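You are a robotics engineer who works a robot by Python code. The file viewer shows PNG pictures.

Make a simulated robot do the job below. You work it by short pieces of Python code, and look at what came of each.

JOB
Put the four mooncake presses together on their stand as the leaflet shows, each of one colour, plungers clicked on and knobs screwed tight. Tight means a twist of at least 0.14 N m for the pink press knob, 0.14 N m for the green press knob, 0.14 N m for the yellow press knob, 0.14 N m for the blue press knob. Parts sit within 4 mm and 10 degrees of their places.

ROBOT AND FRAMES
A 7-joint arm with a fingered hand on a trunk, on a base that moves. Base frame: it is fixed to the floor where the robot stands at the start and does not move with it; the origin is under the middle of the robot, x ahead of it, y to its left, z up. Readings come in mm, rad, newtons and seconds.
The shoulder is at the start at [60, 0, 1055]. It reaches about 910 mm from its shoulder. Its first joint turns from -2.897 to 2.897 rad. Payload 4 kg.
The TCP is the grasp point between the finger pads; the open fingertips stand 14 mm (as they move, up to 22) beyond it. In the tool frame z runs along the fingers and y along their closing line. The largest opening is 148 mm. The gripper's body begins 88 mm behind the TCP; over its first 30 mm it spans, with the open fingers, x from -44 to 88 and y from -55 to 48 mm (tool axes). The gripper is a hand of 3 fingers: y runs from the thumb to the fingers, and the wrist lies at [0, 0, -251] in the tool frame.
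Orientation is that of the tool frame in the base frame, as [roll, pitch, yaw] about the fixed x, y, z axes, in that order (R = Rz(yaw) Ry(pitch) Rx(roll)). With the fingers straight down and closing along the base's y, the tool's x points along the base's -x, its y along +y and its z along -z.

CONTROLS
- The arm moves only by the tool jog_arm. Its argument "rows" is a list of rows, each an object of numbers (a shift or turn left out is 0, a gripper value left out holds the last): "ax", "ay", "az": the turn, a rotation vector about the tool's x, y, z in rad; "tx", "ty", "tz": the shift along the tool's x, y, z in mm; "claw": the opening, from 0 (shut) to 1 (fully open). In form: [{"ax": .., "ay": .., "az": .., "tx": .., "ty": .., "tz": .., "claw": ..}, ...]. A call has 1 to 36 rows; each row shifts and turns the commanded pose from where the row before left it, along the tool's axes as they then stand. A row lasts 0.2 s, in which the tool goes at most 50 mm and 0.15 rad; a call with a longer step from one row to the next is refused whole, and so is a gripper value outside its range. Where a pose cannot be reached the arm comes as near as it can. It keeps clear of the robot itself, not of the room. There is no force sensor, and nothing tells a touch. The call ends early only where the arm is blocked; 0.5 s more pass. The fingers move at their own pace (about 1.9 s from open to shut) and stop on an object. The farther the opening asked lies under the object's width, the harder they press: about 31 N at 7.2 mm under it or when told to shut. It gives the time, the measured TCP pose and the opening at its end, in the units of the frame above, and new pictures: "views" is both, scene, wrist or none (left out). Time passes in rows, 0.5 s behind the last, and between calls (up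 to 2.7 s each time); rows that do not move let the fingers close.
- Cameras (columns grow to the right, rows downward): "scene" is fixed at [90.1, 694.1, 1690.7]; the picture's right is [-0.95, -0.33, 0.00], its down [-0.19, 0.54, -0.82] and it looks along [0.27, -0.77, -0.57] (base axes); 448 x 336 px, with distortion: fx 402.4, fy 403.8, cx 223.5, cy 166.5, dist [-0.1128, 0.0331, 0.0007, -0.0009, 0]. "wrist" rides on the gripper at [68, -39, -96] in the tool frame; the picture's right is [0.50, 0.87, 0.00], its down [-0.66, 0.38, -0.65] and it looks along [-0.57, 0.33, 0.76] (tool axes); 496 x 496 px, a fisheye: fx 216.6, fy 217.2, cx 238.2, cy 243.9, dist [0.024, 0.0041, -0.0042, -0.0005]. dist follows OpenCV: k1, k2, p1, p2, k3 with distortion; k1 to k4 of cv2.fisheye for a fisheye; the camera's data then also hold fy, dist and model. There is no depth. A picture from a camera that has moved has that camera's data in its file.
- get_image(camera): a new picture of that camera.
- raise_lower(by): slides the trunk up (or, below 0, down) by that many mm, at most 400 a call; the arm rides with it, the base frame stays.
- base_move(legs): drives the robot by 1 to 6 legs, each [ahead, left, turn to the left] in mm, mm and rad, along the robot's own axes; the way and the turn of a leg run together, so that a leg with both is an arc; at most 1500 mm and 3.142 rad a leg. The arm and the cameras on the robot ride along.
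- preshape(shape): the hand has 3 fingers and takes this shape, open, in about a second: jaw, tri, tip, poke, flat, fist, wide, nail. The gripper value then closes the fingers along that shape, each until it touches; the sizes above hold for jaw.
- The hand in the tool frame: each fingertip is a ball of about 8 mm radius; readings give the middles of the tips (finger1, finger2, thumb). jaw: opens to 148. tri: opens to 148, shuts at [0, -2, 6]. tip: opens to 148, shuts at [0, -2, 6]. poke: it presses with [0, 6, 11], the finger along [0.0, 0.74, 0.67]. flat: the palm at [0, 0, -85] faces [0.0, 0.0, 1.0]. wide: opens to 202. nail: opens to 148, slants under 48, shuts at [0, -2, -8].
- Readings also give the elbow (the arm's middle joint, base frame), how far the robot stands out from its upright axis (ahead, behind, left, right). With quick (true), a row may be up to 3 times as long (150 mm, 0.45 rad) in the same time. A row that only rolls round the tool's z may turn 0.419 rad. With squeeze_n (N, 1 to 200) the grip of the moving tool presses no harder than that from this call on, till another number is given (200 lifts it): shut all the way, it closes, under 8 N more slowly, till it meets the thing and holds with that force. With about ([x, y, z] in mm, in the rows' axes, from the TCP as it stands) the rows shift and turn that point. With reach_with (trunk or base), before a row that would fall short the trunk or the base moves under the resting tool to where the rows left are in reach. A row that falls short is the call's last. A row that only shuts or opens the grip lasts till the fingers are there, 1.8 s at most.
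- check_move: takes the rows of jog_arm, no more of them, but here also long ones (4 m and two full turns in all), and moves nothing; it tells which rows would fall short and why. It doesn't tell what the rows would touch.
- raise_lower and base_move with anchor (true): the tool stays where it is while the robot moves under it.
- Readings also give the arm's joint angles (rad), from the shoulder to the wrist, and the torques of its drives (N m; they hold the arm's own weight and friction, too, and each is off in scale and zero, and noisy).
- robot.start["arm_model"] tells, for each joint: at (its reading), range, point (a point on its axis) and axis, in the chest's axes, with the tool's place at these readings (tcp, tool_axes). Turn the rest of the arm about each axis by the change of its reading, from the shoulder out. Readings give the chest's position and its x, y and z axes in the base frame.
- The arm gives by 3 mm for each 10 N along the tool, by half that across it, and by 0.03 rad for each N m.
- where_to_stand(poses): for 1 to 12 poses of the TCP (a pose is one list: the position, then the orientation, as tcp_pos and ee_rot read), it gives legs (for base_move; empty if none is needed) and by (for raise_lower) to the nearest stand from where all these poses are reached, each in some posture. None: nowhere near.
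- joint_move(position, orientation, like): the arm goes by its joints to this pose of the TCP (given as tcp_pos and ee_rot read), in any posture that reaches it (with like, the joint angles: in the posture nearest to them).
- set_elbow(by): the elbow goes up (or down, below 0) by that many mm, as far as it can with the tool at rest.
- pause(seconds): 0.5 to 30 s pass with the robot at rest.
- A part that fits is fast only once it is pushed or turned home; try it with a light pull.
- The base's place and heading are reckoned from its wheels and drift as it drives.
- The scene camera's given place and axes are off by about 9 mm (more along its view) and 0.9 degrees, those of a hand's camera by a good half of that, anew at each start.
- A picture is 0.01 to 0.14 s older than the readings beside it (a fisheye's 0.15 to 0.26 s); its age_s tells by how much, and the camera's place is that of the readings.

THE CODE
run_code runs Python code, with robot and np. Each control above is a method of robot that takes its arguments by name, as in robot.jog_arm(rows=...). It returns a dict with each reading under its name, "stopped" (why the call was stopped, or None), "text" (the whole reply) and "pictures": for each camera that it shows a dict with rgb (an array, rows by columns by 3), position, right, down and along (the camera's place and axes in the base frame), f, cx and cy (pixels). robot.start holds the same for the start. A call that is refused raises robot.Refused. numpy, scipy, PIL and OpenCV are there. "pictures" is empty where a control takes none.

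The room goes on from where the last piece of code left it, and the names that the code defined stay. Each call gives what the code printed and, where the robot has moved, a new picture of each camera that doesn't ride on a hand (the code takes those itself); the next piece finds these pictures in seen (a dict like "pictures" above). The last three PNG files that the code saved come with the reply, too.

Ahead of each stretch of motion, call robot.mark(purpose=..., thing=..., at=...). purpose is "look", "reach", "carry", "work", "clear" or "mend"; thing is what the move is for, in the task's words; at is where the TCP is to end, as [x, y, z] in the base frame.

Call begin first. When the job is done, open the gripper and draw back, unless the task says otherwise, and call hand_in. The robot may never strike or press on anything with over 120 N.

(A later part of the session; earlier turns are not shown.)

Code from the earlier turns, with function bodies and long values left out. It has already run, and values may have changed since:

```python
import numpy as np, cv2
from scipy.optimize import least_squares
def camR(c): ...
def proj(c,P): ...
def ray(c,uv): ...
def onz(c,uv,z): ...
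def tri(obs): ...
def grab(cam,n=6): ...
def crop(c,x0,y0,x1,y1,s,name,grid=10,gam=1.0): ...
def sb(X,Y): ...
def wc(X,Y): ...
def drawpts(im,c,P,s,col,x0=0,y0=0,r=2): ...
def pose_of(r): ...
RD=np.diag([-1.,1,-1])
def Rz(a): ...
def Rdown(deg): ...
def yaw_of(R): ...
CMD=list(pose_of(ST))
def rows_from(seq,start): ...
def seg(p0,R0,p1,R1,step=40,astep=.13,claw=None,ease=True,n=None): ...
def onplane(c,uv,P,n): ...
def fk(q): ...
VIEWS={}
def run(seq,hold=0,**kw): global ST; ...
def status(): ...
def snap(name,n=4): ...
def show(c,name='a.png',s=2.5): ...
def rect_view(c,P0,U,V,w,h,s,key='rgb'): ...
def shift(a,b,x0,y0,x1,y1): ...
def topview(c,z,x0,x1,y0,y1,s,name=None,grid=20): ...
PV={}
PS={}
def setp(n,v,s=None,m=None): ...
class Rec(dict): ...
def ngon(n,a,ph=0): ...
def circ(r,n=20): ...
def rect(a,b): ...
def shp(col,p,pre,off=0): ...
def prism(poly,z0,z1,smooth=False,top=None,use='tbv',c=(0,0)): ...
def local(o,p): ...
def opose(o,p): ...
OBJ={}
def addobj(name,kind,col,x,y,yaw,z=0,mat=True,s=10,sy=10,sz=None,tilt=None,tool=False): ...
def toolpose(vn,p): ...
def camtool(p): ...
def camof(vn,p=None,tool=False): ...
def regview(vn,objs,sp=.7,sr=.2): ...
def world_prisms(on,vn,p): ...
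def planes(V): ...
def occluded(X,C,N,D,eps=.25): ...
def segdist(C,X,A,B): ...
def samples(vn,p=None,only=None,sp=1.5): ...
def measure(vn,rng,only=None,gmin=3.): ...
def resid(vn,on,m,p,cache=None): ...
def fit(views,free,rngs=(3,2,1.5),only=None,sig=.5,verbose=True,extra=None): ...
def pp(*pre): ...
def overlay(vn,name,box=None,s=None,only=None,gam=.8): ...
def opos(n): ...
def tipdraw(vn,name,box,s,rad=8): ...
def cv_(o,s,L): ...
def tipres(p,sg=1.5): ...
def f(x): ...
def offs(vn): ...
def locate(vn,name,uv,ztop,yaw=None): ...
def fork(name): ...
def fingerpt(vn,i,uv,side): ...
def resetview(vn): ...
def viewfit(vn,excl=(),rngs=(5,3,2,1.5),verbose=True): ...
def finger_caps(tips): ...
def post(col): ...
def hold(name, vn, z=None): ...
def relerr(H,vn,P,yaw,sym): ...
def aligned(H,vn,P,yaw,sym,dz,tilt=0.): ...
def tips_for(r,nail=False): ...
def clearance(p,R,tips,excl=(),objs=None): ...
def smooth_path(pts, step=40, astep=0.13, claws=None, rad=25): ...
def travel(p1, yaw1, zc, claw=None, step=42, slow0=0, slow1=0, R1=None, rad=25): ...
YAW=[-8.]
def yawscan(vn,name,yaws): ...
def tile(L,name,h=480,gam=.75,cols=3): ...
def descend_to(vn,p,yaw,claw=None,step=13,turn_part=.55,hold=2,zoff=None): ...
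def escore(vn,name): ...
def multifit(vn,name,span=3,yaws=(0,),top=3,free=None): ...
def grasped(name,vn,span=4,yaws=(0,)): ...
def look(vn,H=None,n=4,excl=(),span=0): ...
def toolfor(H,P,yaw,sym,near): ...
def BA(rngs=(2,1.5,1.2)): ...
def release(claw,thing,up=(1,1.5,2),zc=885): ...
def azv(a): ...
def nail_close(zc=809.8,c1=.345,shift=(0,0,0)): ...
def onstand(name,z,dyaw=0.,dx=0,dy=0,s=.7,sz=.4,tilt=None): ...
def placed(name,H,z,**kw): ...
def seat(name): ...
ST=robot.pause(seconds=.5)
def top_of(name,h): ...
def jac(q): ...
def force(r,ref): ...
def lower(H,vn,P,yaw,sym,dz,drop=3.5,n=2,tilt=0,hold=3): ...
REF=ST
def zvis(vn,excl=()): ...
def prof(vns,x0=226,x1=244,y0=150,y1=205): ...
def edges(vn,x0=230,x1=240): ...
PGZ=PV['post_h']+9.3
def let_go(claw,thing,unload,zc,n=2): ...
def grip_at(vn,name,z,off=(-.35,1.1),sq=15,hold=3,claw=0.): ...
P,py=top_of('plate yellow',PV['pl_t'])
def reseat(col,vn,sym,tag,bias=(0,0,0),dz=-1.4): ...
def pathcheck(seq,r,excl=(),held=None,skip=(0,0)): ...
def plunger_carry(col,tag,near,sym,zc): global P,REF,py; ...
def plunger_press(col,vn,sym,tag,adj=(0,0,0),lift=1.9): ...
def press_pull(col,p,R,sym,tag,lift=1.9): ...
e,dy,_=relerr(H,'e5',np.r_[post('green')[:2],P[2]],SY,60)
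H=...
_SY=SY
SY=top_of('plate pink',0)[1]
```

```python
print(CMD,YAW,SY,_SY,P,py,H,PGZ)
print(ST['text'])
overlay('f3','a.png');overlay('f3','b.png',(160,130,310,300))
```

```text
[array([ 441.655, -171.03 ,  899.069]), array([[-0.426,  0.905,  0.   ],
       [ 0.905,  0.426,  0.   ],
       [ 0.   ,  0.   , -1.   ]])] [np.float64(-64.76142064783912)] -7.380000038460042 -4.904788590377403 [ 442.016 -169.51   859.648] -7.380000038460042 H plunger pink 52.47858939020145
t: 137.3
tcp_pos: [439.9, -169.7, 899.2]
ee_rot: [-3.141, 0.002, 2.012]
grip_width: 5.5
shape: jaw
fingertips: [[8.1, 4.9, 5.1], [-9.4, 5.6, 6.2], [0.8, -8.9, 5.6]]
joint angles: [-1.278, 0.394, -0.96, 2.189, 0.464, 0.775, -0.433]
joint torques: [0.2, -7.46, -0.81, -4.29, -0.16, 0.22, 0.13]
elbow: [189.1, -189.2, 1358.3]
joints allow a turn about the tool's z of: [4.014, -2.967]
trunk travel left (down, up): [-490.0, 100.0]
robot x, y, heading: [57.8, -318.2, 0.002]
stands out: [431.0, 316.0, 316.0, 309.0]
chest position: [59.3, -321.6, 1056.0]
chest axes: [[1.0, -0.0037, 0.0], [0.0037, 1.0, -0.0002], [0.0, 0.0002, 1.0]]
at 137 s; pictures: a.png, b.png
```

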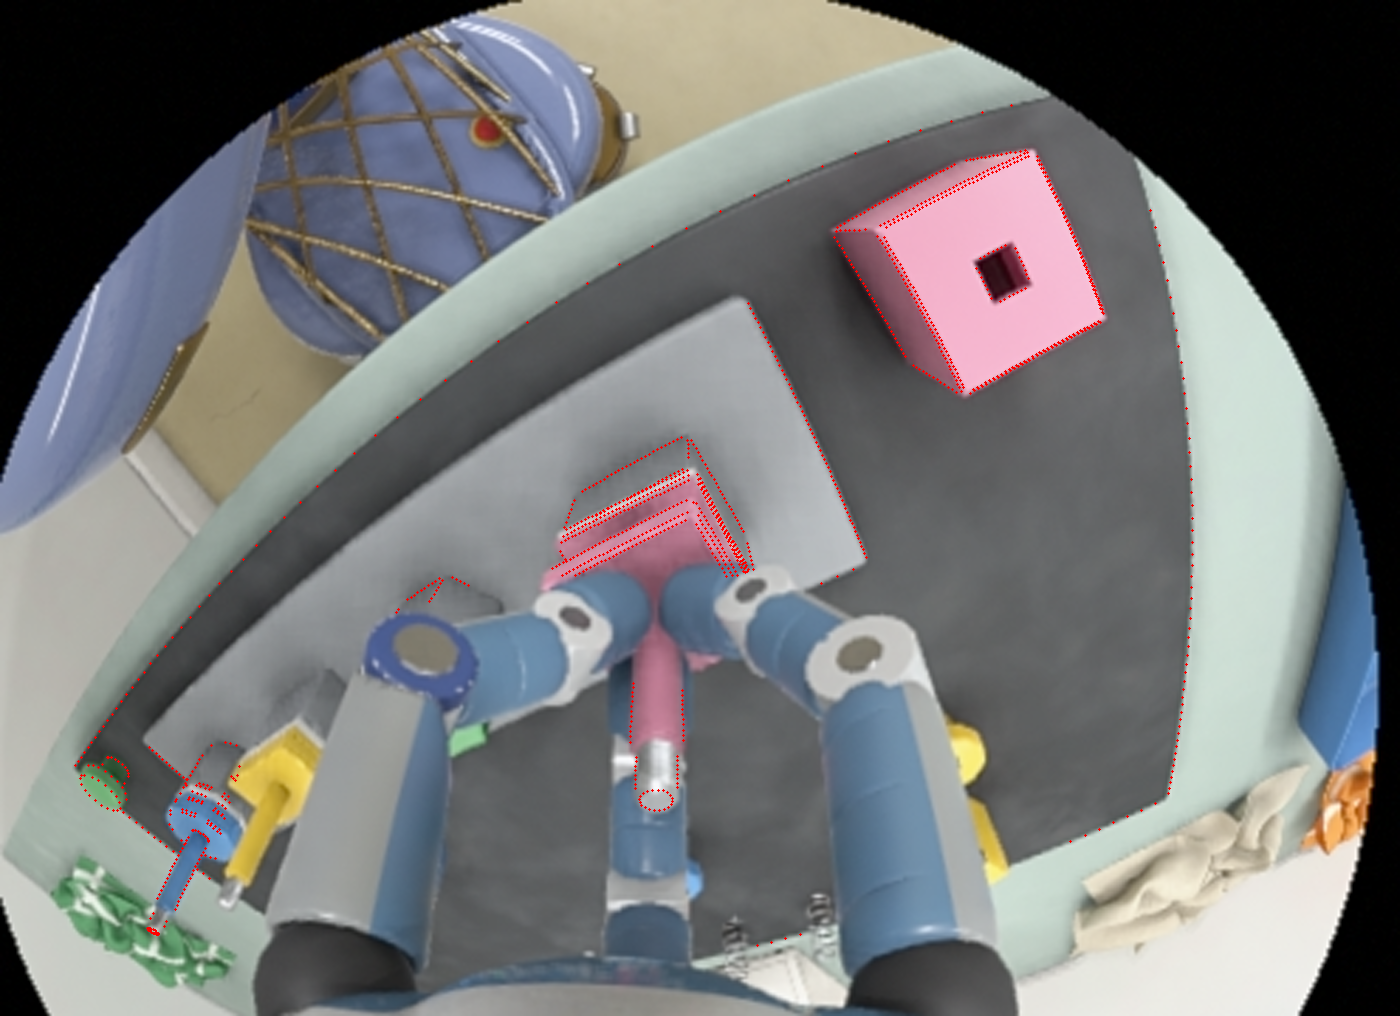

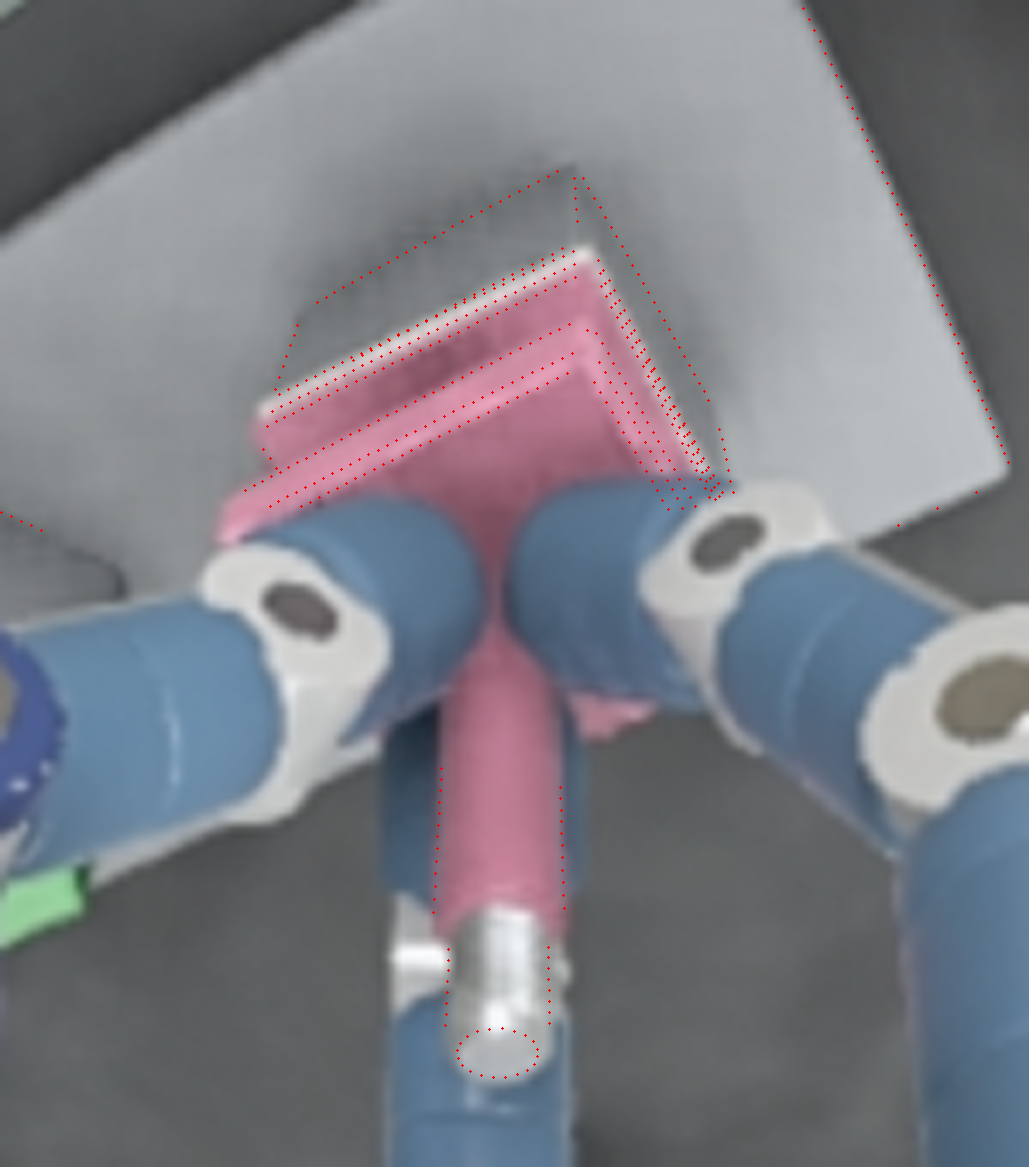

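```python
ok=plunger_press('pink','f3',90,'f4');print(ok)
```

```text
part-target [ 0.074 -0.15  11.02 ] yaw err 1.61 tilt [0.092 1.67 ]
t 138.6 tcp [ 442.2 -169.6  889.2] err [0.633 1.238 1.152] yaw -66.38 rerr [-0.194  0.015 -0.015] w 5.5 q [-1.248, 0.422, -0.935, 2.196, 0.499, 0.752, -0.436] tau [-0.14, -8.28, -1.02, -3.44, -0.09, 0.03, 0.08] chest [59.3, -321.6, 1056.0]
F [-0.163 -0.024  1.213]
f4a n 935 med|r| 0.28; 
part-target [ 1.449 -1.052  0.123] yaw err -0.13 tilt [0.006 1.727]
NOT ON STUD
False
at 139 s; pictures: scene
```

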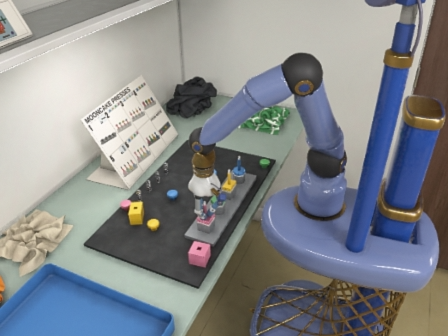

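```python
overlay('f4a','b.png',(160,130,310,300));crop(VIEWS['f4a'],180,140,290,230,11,'a.png',grid=0,gam=.8)
print(toolpose('f3',PV)[0],toolpose('f4a',PV)[0],VIEWS['f3']['cmd'][0],VIEWS['f4a']['cmd'][0]);pp('f4a.','f3.',H+'.','plate pink.')
```

```text
[ 440.613 -170.193  899.328] [ 442.003 -170.982  888.433] [ 441.655 -171.03   899.069] [ 441.567 -170.838  888.048]
f4a.dx=-0.30(0.08) f4a.ax=0.00(0.03) f4a.dy=-0.62(0.08) f4a.ay=-0.18(0.06) f4a.dz=-0.67(0.13) f4a.az=-0.00(0.02)
f3.dx=-0.04(0.08) f3.ax=0.05(0.03) f3.dy=-0.37(0.08) f3.ay=-0.20(0.06) f3.dz=-0.25(0.12) f3.az=-0.01(0.02)
H plunger pink.x=0.11(0.30) H plunger pink.y=1.48(0.20) H plunger pink.yaw=58.94(0.37) H plunger pink.z=-28.66(0.29) H plunger pink.rx=-1.64(0.31) H plunger pink.ry=0.89(0.43)
plate pink.x=-0.56(0.05) plate pink.y=135.10(0.06) plate pink.yaw=-2.48(0.17) plate pink.z=43.71(0.07)
at 139 s; pictures: b.png, a.png
```

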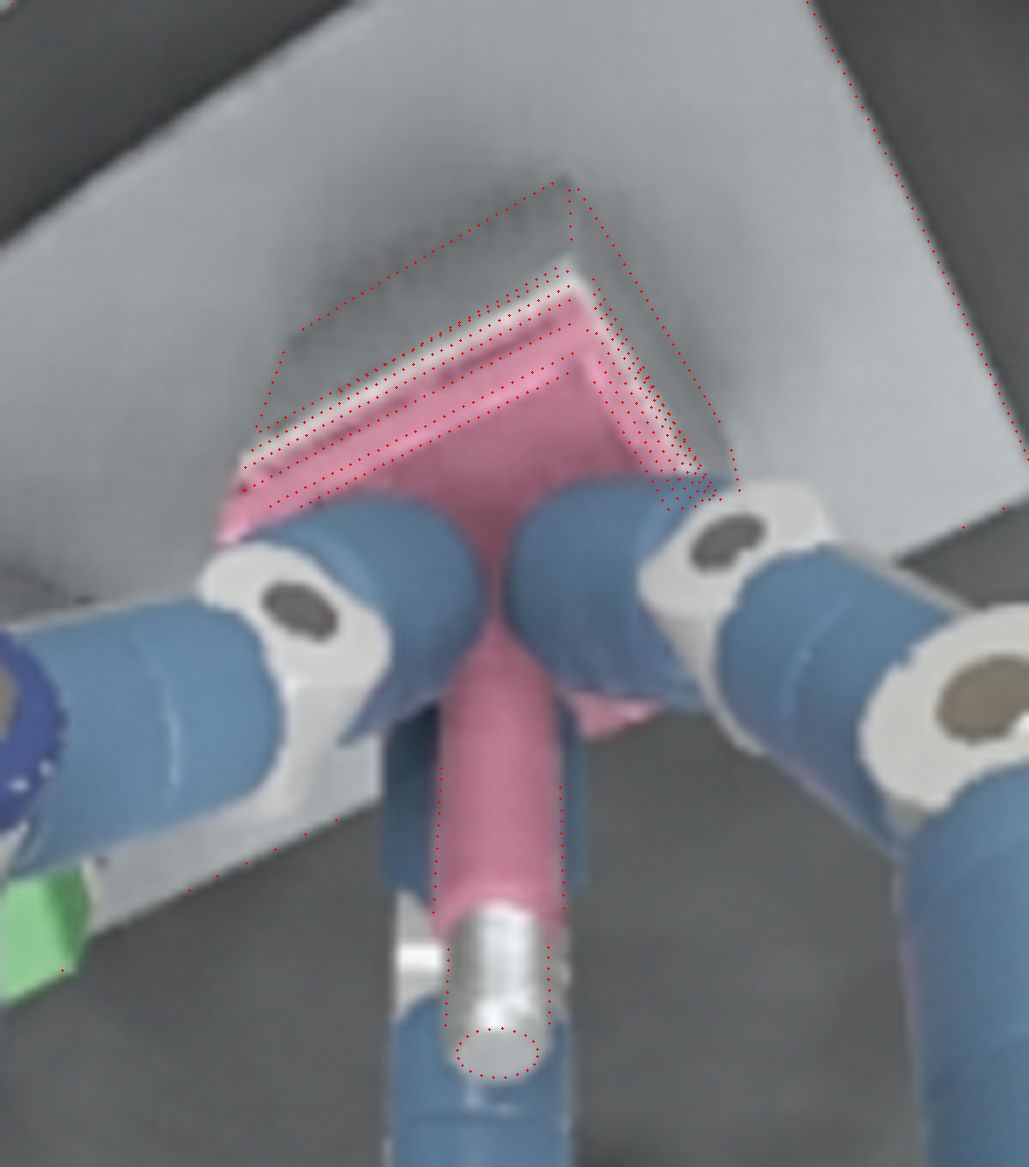

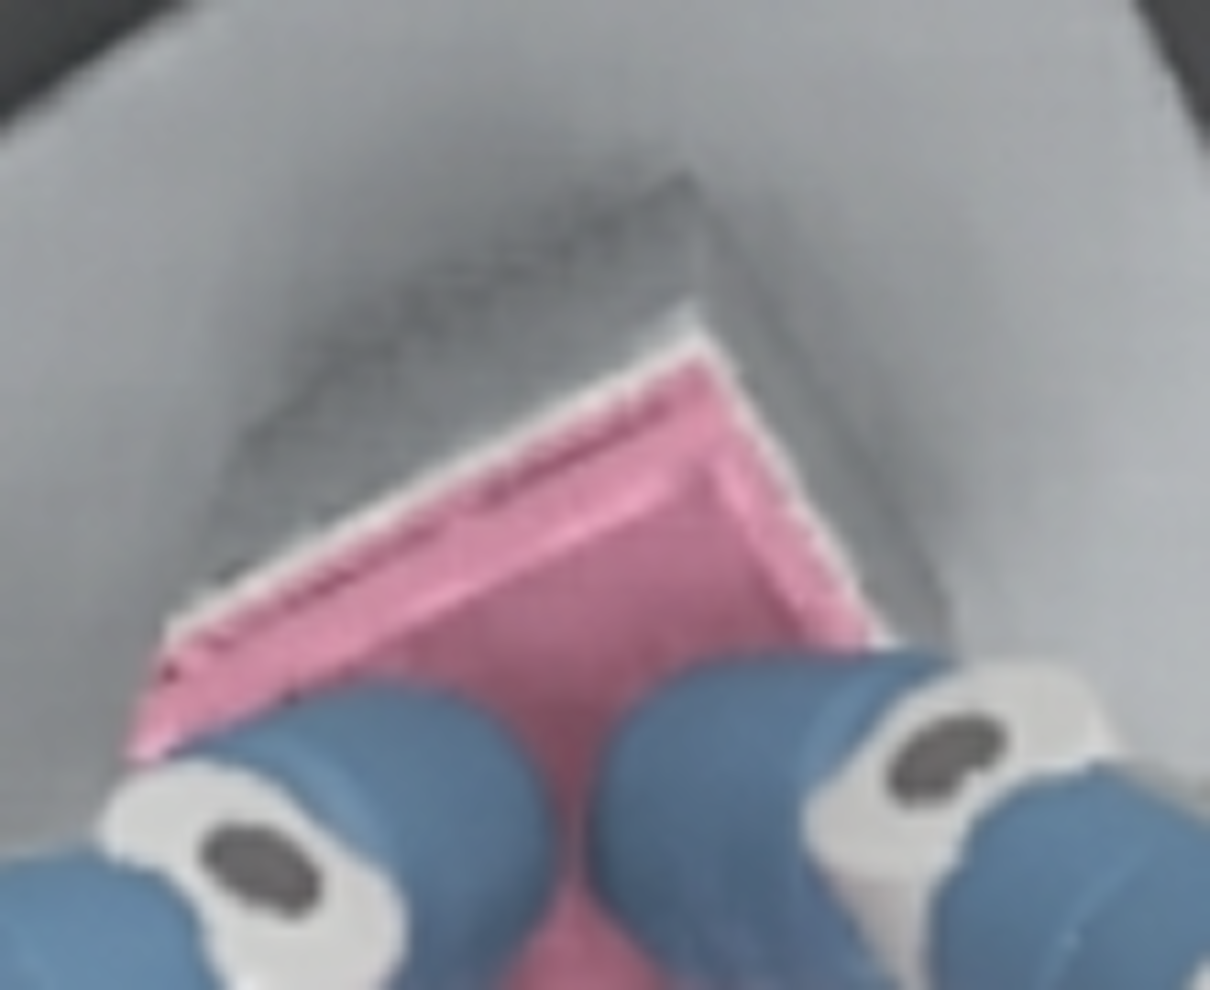

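```python
press_pull('pink',CMD[0]+[-1.2,.9,0],CMD[1],90,'f4')
```

```text
t 139.9 tcp [ 440.7 -169.2  887.6] err [0.333 0.738 7.552] yaw -66.44 rerr [-0.023 -0.235 -0.072] w 6.3 q [-1.246, 0.421, -0.929, 2.203, 0.506, 0.738, -0.44] tau [-0.3, -4.27, 0.98, 0.9, -0.19, 0.57, 0.13] chest [58.2, -320.8, 1055.0]
F [ 1.936  0.409 16.734]
f4b n 941 med|r| 0.27; 
part-target [ 0.19  -0.511 -1.587] yaw err -0.09 tilt [0.133 1.413]
t 141.2 tcp [ 438.8 -169.8  890.2] err [-1.567  0.138  0.252] yaw -66.44 rerr [-0.194  0.015 -0.072] w 5.7 q [-1.257, 0.414, -0.937, 2.199, 0.489, 0.752, -0.424] tau [0.05, -7.78, -1.08, -4.04, -0.1, 0.15, 0.09] chest [58.5, -319.9, 1054.5]
F [-0.087 -0.011  0.126]
f4c n 907 med|r| 0.27; 
part-target [-0.772 -0.297  1.579] yaw err -0.09 tilt [-0.008  1.671]
a [104. 104. 106. 105. 112. 121. 137. 160. 175. 164. 130. 106.  80.  92. 111. 116. 116. 121. 128. 132. 118. 100.  91.  90.  92.  92.  90.  88.]
b [ 99. 100. 103. 104. 108. 108. 109. 108. 121. 156. 186. 174. 139. 118. 112. 114. 118. 122. 121. 125. 125. 112.  94.  89.  93.  93.  92.  91.]
c [100. 102. 104. 107. 111. 110. 105. 105. 132. 174. 183. 158. 131. 119. 120. 122. 123. 127. 132. 137. 129. 111.  94.  88.  93.  93.  92.  89.]
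at 141 s; pictures: scene, a.png
```

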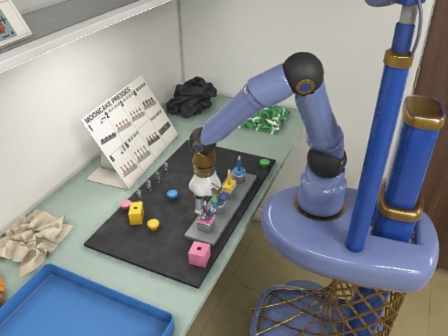

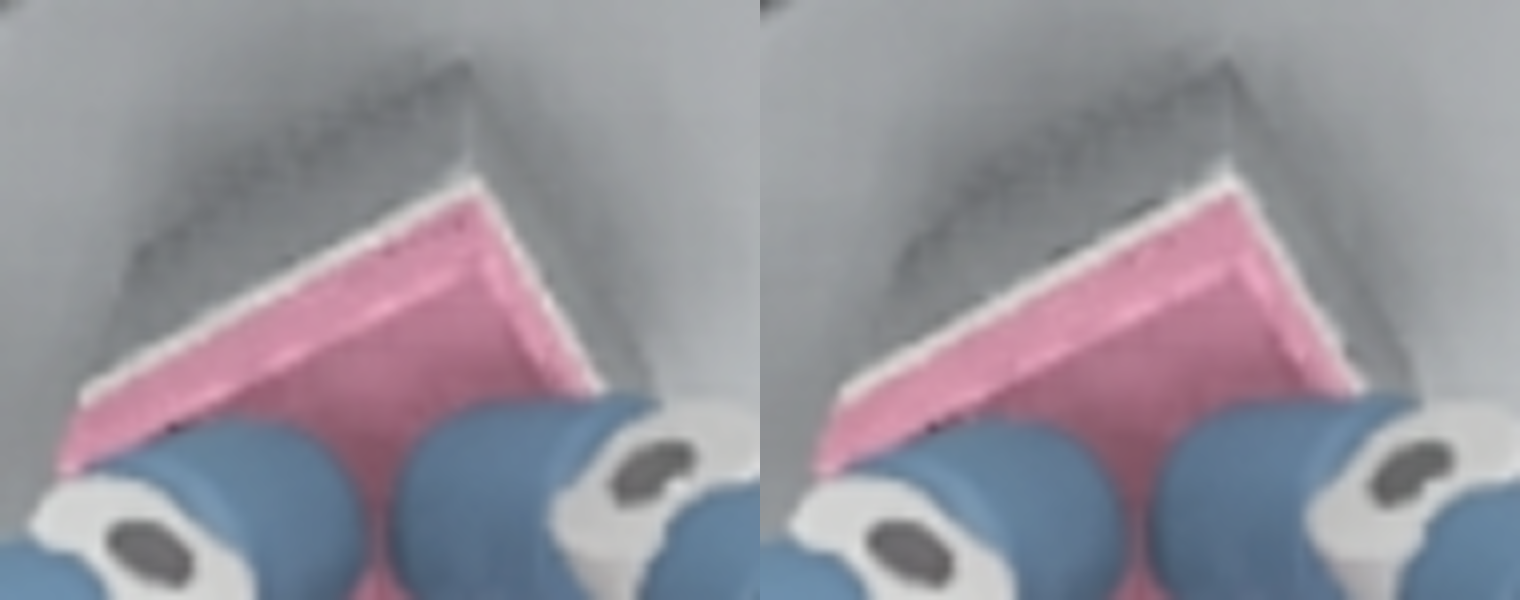

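```python
SY=_SY
reseat('pink','f4c',90,'f5',dz=-1.);overlay('f5','b.png',(160,130,310,300))
```

```text
part-target [-1.31   0.011  1.579] yaw err -2.57 tilt [-0.008  1.671]
t 142.5 tcp [ 441.1 -169.9  887.3] err [-0.597  0.115 -0.069] yaw -63.80 rerr [-0.169 -0.045 -0.004] w 5.7 q [-1.236, 0.417, -0.916, 2.197, 0.489, 0.745, -0.468] tau [0.08, -7.89, -1.1, -3.81, -0.11, 0.15, 0.1] chest [58.5, -319.9, 1054.5]
F [0.008 0.136 0.349]
f5 n 975 med|r| 0.29; 
part-target [ 0.096  0.1   -0.92 ] yaw err -0.08 tilt [-0.076  1.724]
at 143 s; pictures: scene, b.png
```

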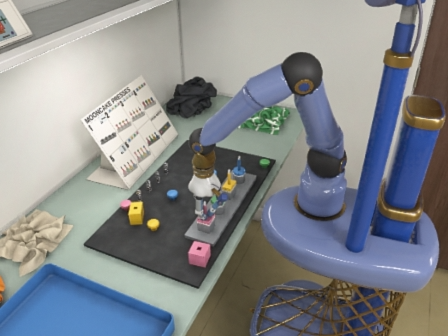

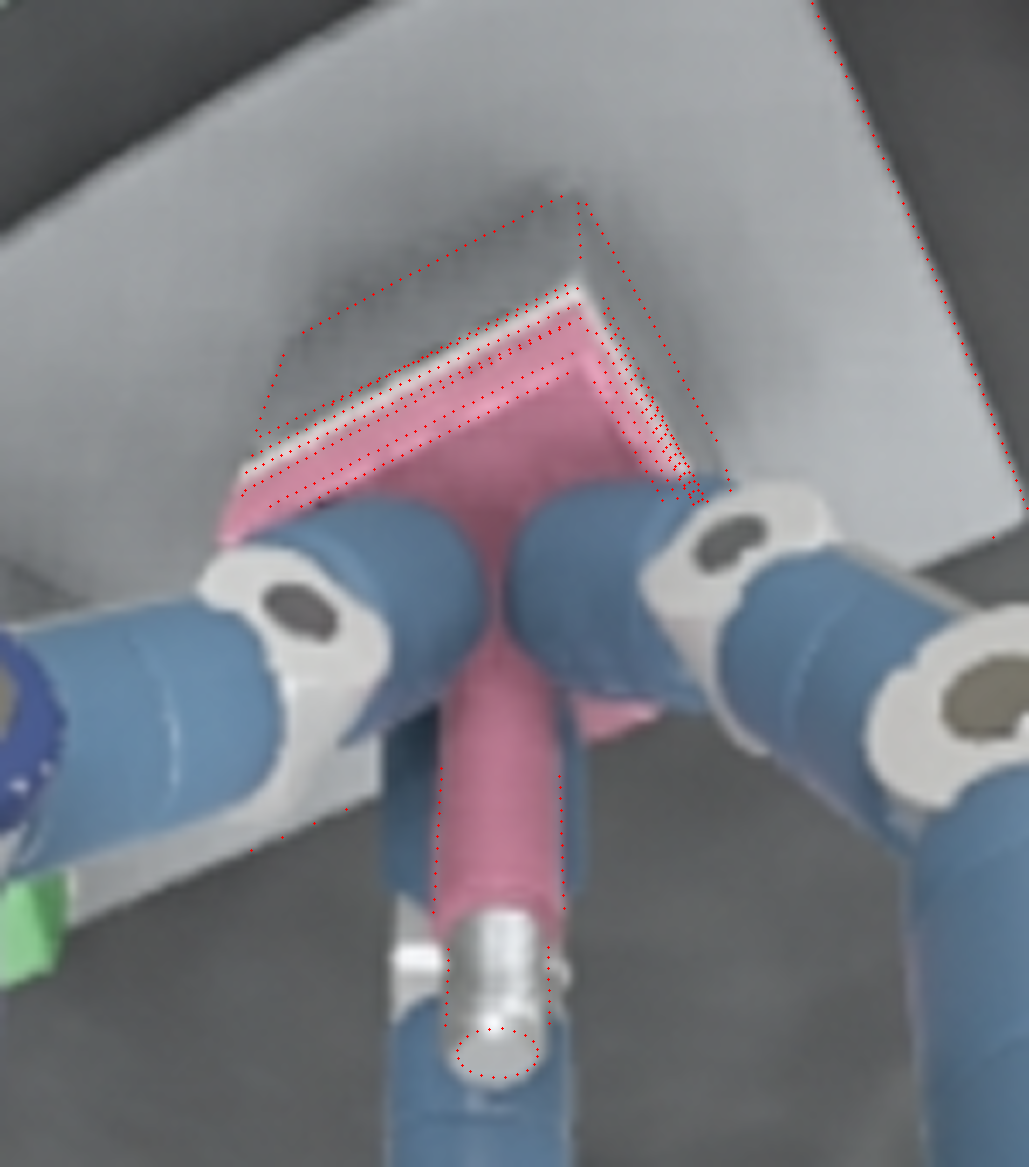

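```python
let_go(.19,'pink plunger',.6,955,n=1)
placed('plunger pink',H,PGZ-.3)
fork('plate pink');onstand('plate pink',PV['post_h'])
pp('shell ','sh_','hole_')
SHZ=34.
def shell_reach(col,vn,yaw,off,claw,zc,go=True):
    name='shell '+col;t=opos(name)-Rz(np.radians(yaw))@[off[0],off[1],0];t[2]=PV['mat_z']+SHZ
    y0=YAW[0];seq=travel(t+[0,0,.5],yaw,zc,claw=claw,rad=22)
    c=pathcheck(seq,claw*74+8,[name],skip=(4,0));print(t,clearance(t,Rdown(yaw),tips_for(claw*74+8)))
    if c<4 or not go: YAW[0]=y0;return
    robot.mark(purpose='reach',thing=col+' shell',at=list(t))
    run(seq,hold=3);look(vn,excl=[name]);fit([vn],[name+'.'],rngs=(3,2,1.5),only=[name]);pp(name+'.');overlay(vn,'a.png')
shell_reach('pink','s1',PV['shell pink.yaw']-45,(-.35,6.2),.55,958)
```

```text
t 144.1 tcp [ 441.1 -169.9  887.3] err [-0.597  0.115 -0.669] yaw -63.80 rerr [-0.169 -0.045 -0.004] w 28.7 q [-1.236, 0.417, -0.916, 2.197, 0.489, 0.745, -0.468] tau [0.11, -8.24, -0.82, -3.71, -0.1, 0.16, 0.11] chest [58.5, -319.9, 1054.5]
shell pink.x=418.06(0.39) shell pink.y=-52.37(0.37) shell pink.yaw=2.50(0.23) shell pink.z=0.00(0.00) shell green.x=592.13(0.29) shell green.y=-559.43(0.27) shell green.yaw=-16.43(0.13) shell green.z=0.00(0.00) shell yellow.x=679.08(0.30) shell yellow.y=-152.05(0.28) shell yellow.yaw=22.82(0.18) shell yellow.z=0.00(0.00) shell blue.x=524.30(0.22) shell blue.y=-412.93(0.23) shell blue.yaw=0.62(0.29) shell blue.z=0.00(0.00)
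sh_h=45.08(0.07) sh_pink=24.27(0.07) sh_green=24.25(0.04) sh_yellow=19.32(0.07) sh_yellowL=29.25(0.07) sh_blue=24.29(0.04) sh_ch=0.87(0.03)
hole_pink=6.06(0.14) hole_green=6.21(0.03) hole_yellow=5.94(0.11) hole_blue=6.04(0.12)
min clearance (17.8, 'stand', 8) of 9
[414.131 -57.177 841.169] [(5.3, 'shell pink'), (17.6, 'stand')]
t 146.6 tcp [415.7 -56.8 840.5] err [ 1.569  0.377 -1.169] yaw -42.55 rerr [-0.19   0.097 -0.051] w 80.7 q [-1.3, 0.578, -0.688, 2.073, 0.574, 0.689, -0.597] tau [0.07, -11.43, -1.27, -3.12, -0.1, 0.1, 0.11] chest [59.0, -320.7, 1055.9]
s1 n 576 med|r| 0.25; 
s1 n 457 med|r| 0.20; 
shell pink.x=417.90(0.04) shell pink.y=-52.17(0.07) shell pink.yaw=2.82(0.16) shell pink.z=0.00(0.00)
at 147 s; pictures: scene, a.png
```

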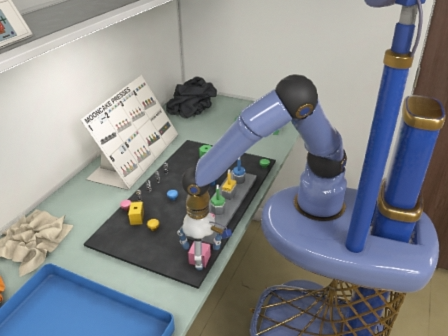

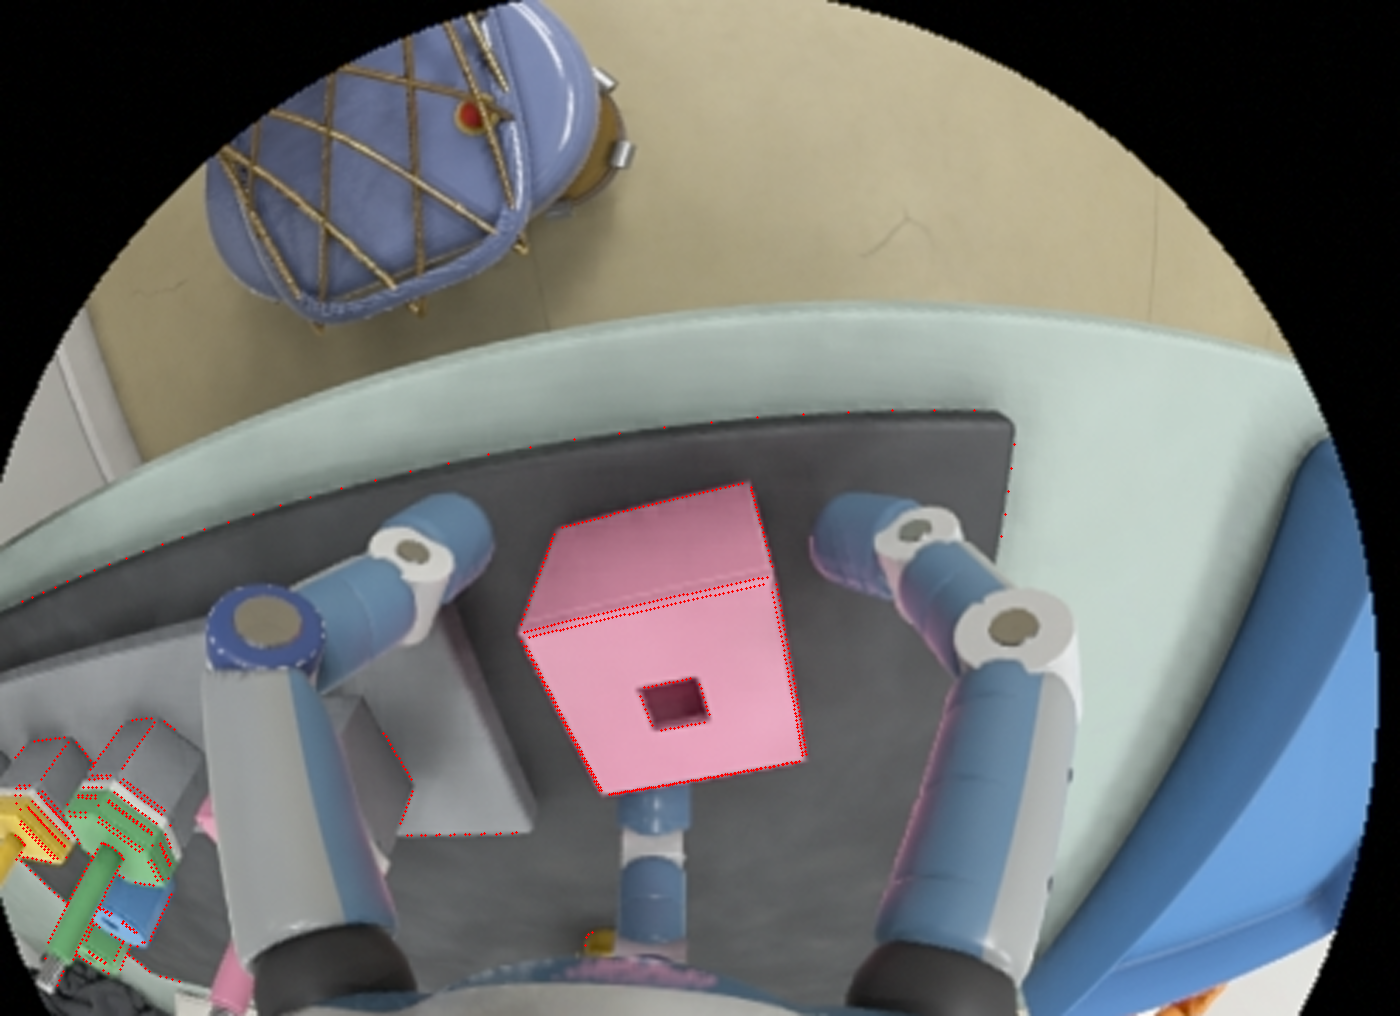

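```python
grip_at('s1','shell pink',PV['mat_z']+SHZ,off=(-.35,6.2),sq=15,hold=3)
H=grasped('shell pink','s2',span=2,yaws=(0,));overlay('s2','a.png',(130,130,340,320))
```

```text
corr [-2.126  0.547  1.352]
t 148.9 tcp [413.7 -55.8 842.6] err [ 1.696  0.83  -0.421] yaw -42.55 rerr [-0.19   0.097 -0.051] w 54.7 q [-1.311, 0.571, -0.691, 2.077, 0.567, 0.691, -0.586] tau [0.05, -11.17, -1.27, -3.23, -0.12, 0.16, 0.13] chest [59.0, -320.7, 1055.9]
[[29.6, 18.3, 4.6], [-30.2, 18.4, 5.0], [0.4, -33.6, 5.3]]
s2 n 591 med|r| 0.25; 
scores [0.47, 0.47, 0.64] shell pink.x=418.02(0.05) shell pink.y=-51.88(0.25) shell pink.yaw=2.53(0.21) shell pink.z=0.00(0.00)
H shell pink.x=-0.08(0.00) H shell pink.y=6.65(0.00) H shell pink.yaw=45.13(0.00) H shell pink.z=-34.58(0.00) H shell pink.rx=0.00(0.00) H shell pink.ry=0.00(0.00)
at 149 s; pictures: scene, a.png
```

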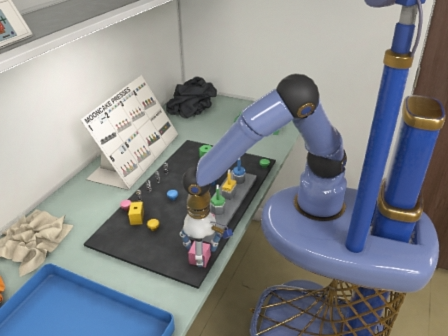

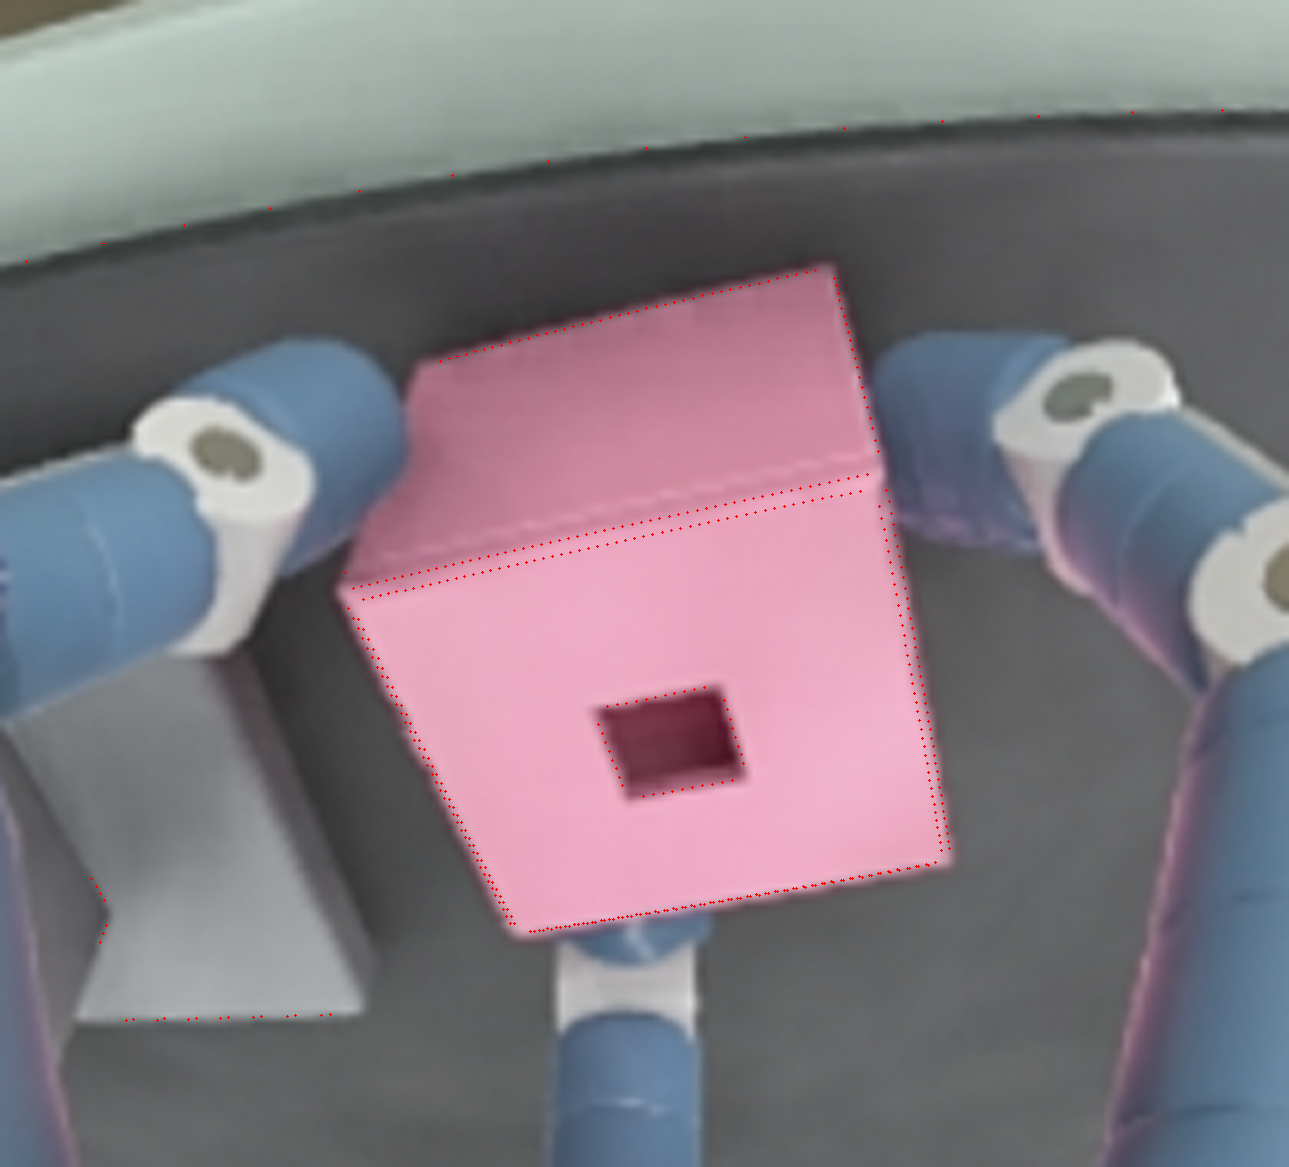

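```python
def shell_carry(col,tag,near,sym,zc=985,zb=890,bias=(0,0,0),go=True):
    global REF,P,py
    P,py=top_of('plunger '+col,0);P[2]=827.
    p,y=toolfor(H,[P[0],P[1],zb],SY,sym,near);print(p,y)
    y0=YAW[0];seq=travel(p-bias,y,zc,rad=16,slow0=1)
    if pathcheck(seq,36,['plunger '+col,'plate '+col],held=(36,PV[H+'.z']),skip=(2,1))<6 or not go: YAW[0]=y0;return
    robot.mark(purpose='carry',thing=col+' shell',at=list(toolfor(H,P,SY,sym,near)[0]))
    r=run(seq,hold=3);REF=r
    PS[H+'.z']=.4;look(tag,H,excl=['plunger '+col,'plate '+col],span=1);relerr(H,tag,P,SY,sym);overlay(tag,'a.png');overlay(tag,'b.png',(130,110,340,320))
shell_carry('pink','s3',-50,90)
```

```text
[ 437.505 -174.148  924.576] -50.03708647903299
min clearance (44.1, 'held-plunger green', 8) of 10
t 151.6 tcp [ 436.6 -174.2  925.6] err [-0.905 -0.052  1.024] yaw -50.05 rerr [-0.227  0.003 -0.016] w 49.8 q [-1.319, 0.302, -0.991, 2.18, 0.34, 0.824, -0.586] tau [-0.29, -7.33, -0.59, -4.17, -0.18, 0.09, 0.12] chest [59.1, -320.7, 1056.2]
s3 n 796 med|r| 0.29; 
scores [0.95, 0.95, 0.96] H shell pink.x=0.80(1.43) H shell pink.y=7.57(1.14) H shell pink.yaw=44.07(1.36) H shell pink.z=-34.61(0.39) H shell pink.rx=0.49(1.38) H shell pink.ry=0.47(1.78)
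part-target [ 0.374 -0.334 63.227] yaw err -1.12 tilt [ 0.388 -0.238]
at 152 s; pictures: scene, a.png, b.png
```

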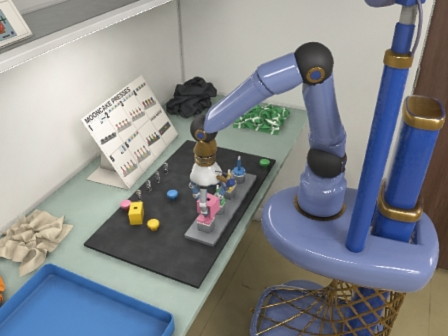

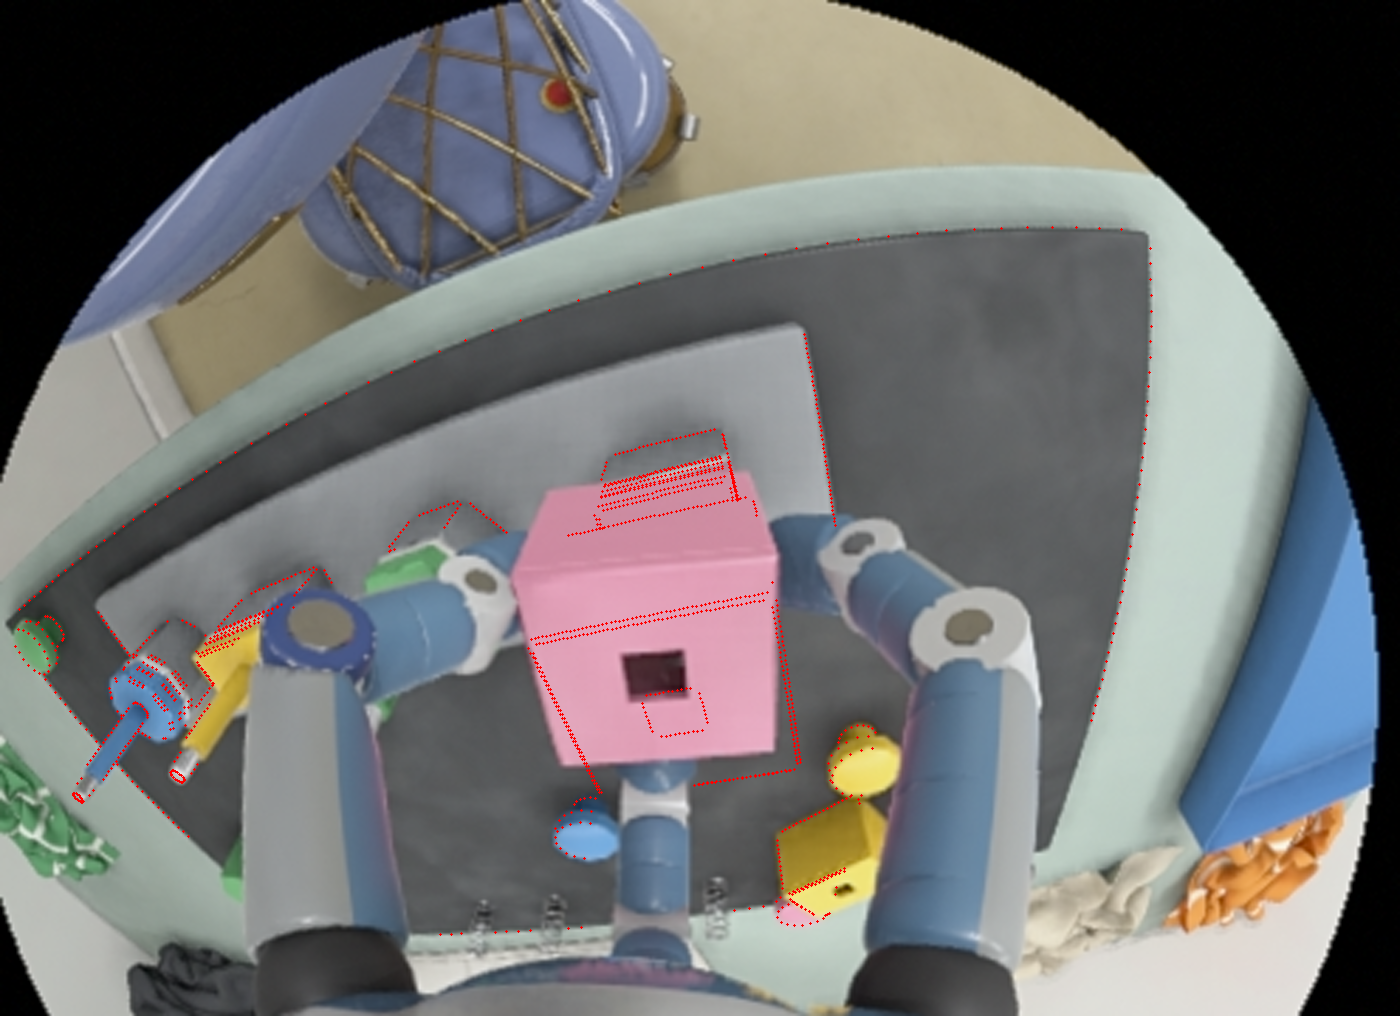

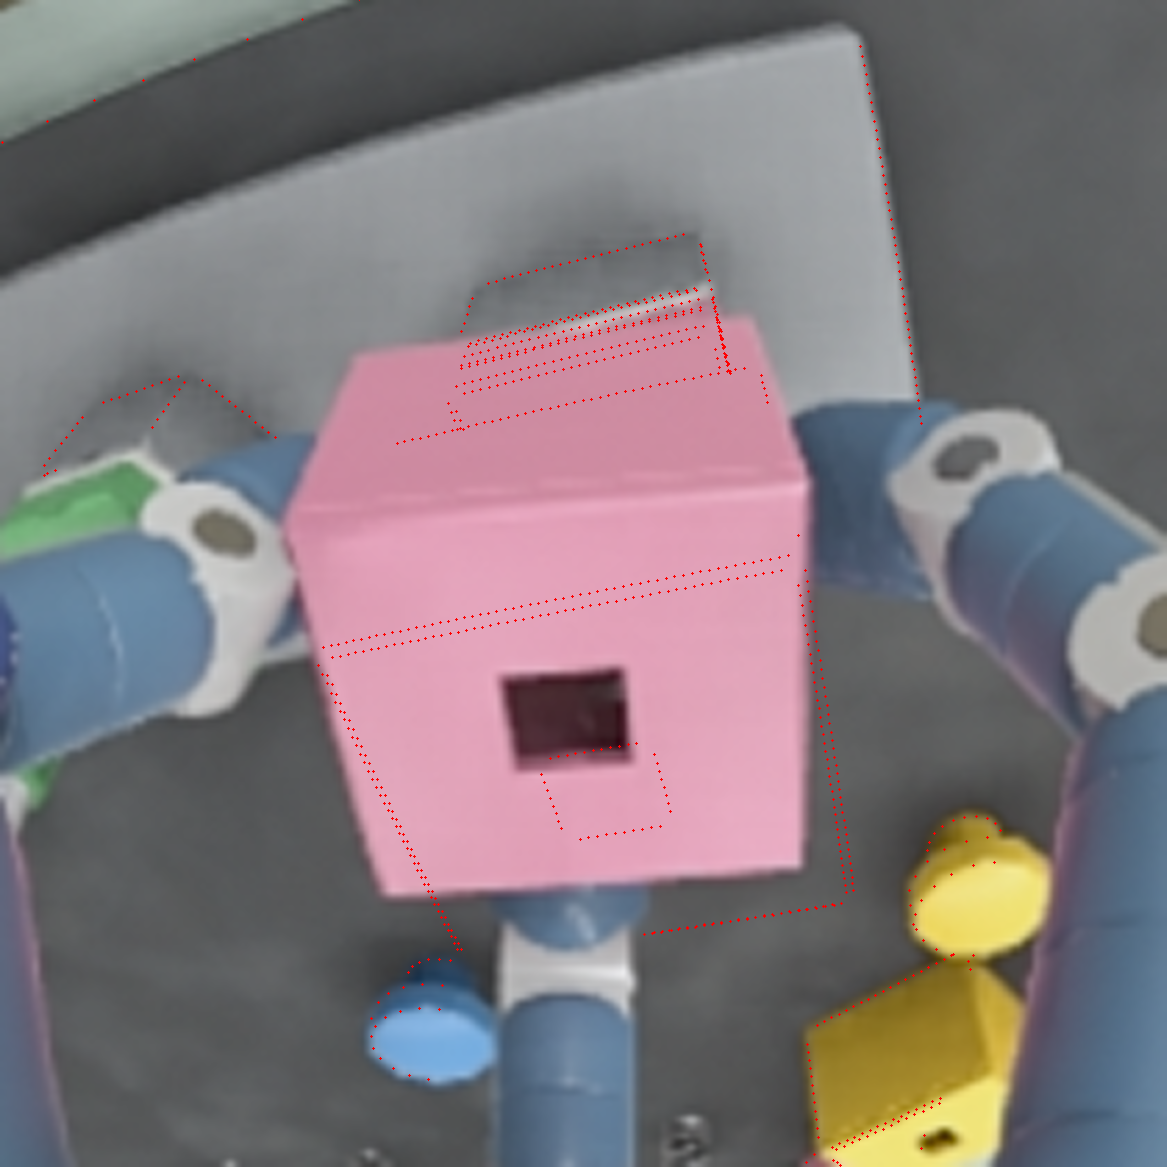

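```python
def pnp(H,vn,loc,uv):
    names=[H+k for k in('.x','.y','.z','.yaw','.rx','.ry')];c=camof(vn);tp,TR=toolpose(vn,PV);A=TR@RD
    def f(x):
        for n,v in zip(names,x): PV[n]=v
        R,t=opose(OBJ[H],PV);X=(np.array(loc)@R.T+t)@A.T+tp
        return (proj(c,X)-uv).ravel()
    s=least_squares(f,[PV[n] for n in names]);f(s.x);print(s.x,s.fun.round(1))
    for n,v,sg in zip(names,s.x,(5,5,3,10,5,5)): setp(n,v,sg)
s_=1167/210;uv=(np.array([[356,354],[751,315],[287,517],[808,478],[386,896],[802,866],[499,677],[625,668],[519,772],[633,762]])+.5)/s_-.5+[130,110]
a=24.27;h=45.08;b=6.06
loc=[[-a,-a,0],[-a,a,0],[-a,-a,h-.9],[-a,a,h-.9],[a-.9,-a+.5,h],[a-.9,a-.5,h],[-b,-b,h],[-b,b,h],[b,-b,h],[b,b,h]]
pnp(H,'s3',loc,uv)
fit(['s3'],[H+'.'],rngs=(2,1.5,1.2),only=[H]);pp(H+'.');relerr(H,'s3',P,SY,90);overlay('s3','b.png',(130,110,340,320));print(ST['fingertips'])
```

```text
[ -4.     -1.292 -34.58   35.26   -0.147  -2.083] [ 0.2  0.2  0.2  0.6 -1.   1.4  0.8 -0.  -0.2 -0.1 -0.3  0.1  0.4 -0.5  0.  -0.7 -0.3 -0.5  0.1 -0.3]
s3 n 454 med|r| 0.24; 
H shell pink.x=-4.37(0.21) H shell pink.y=-1.41(0.19) H shell pink.yaw=35.54(0.29) H shell pink.z=-34.60(0.25) H shell pink.rx=-0.39(0.28) H shell pink.ry=-1.05(0.24)
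part-target [-9.839 -2.124 63.219] yaw err -9.64 tilt [-1.343 -0.539]
[[30.8, 15.7, 5.1], [-20.1, 13.1, 3.2], [0.3, -29.8, 4.7]]
at 152 s; pictures: b.png
```

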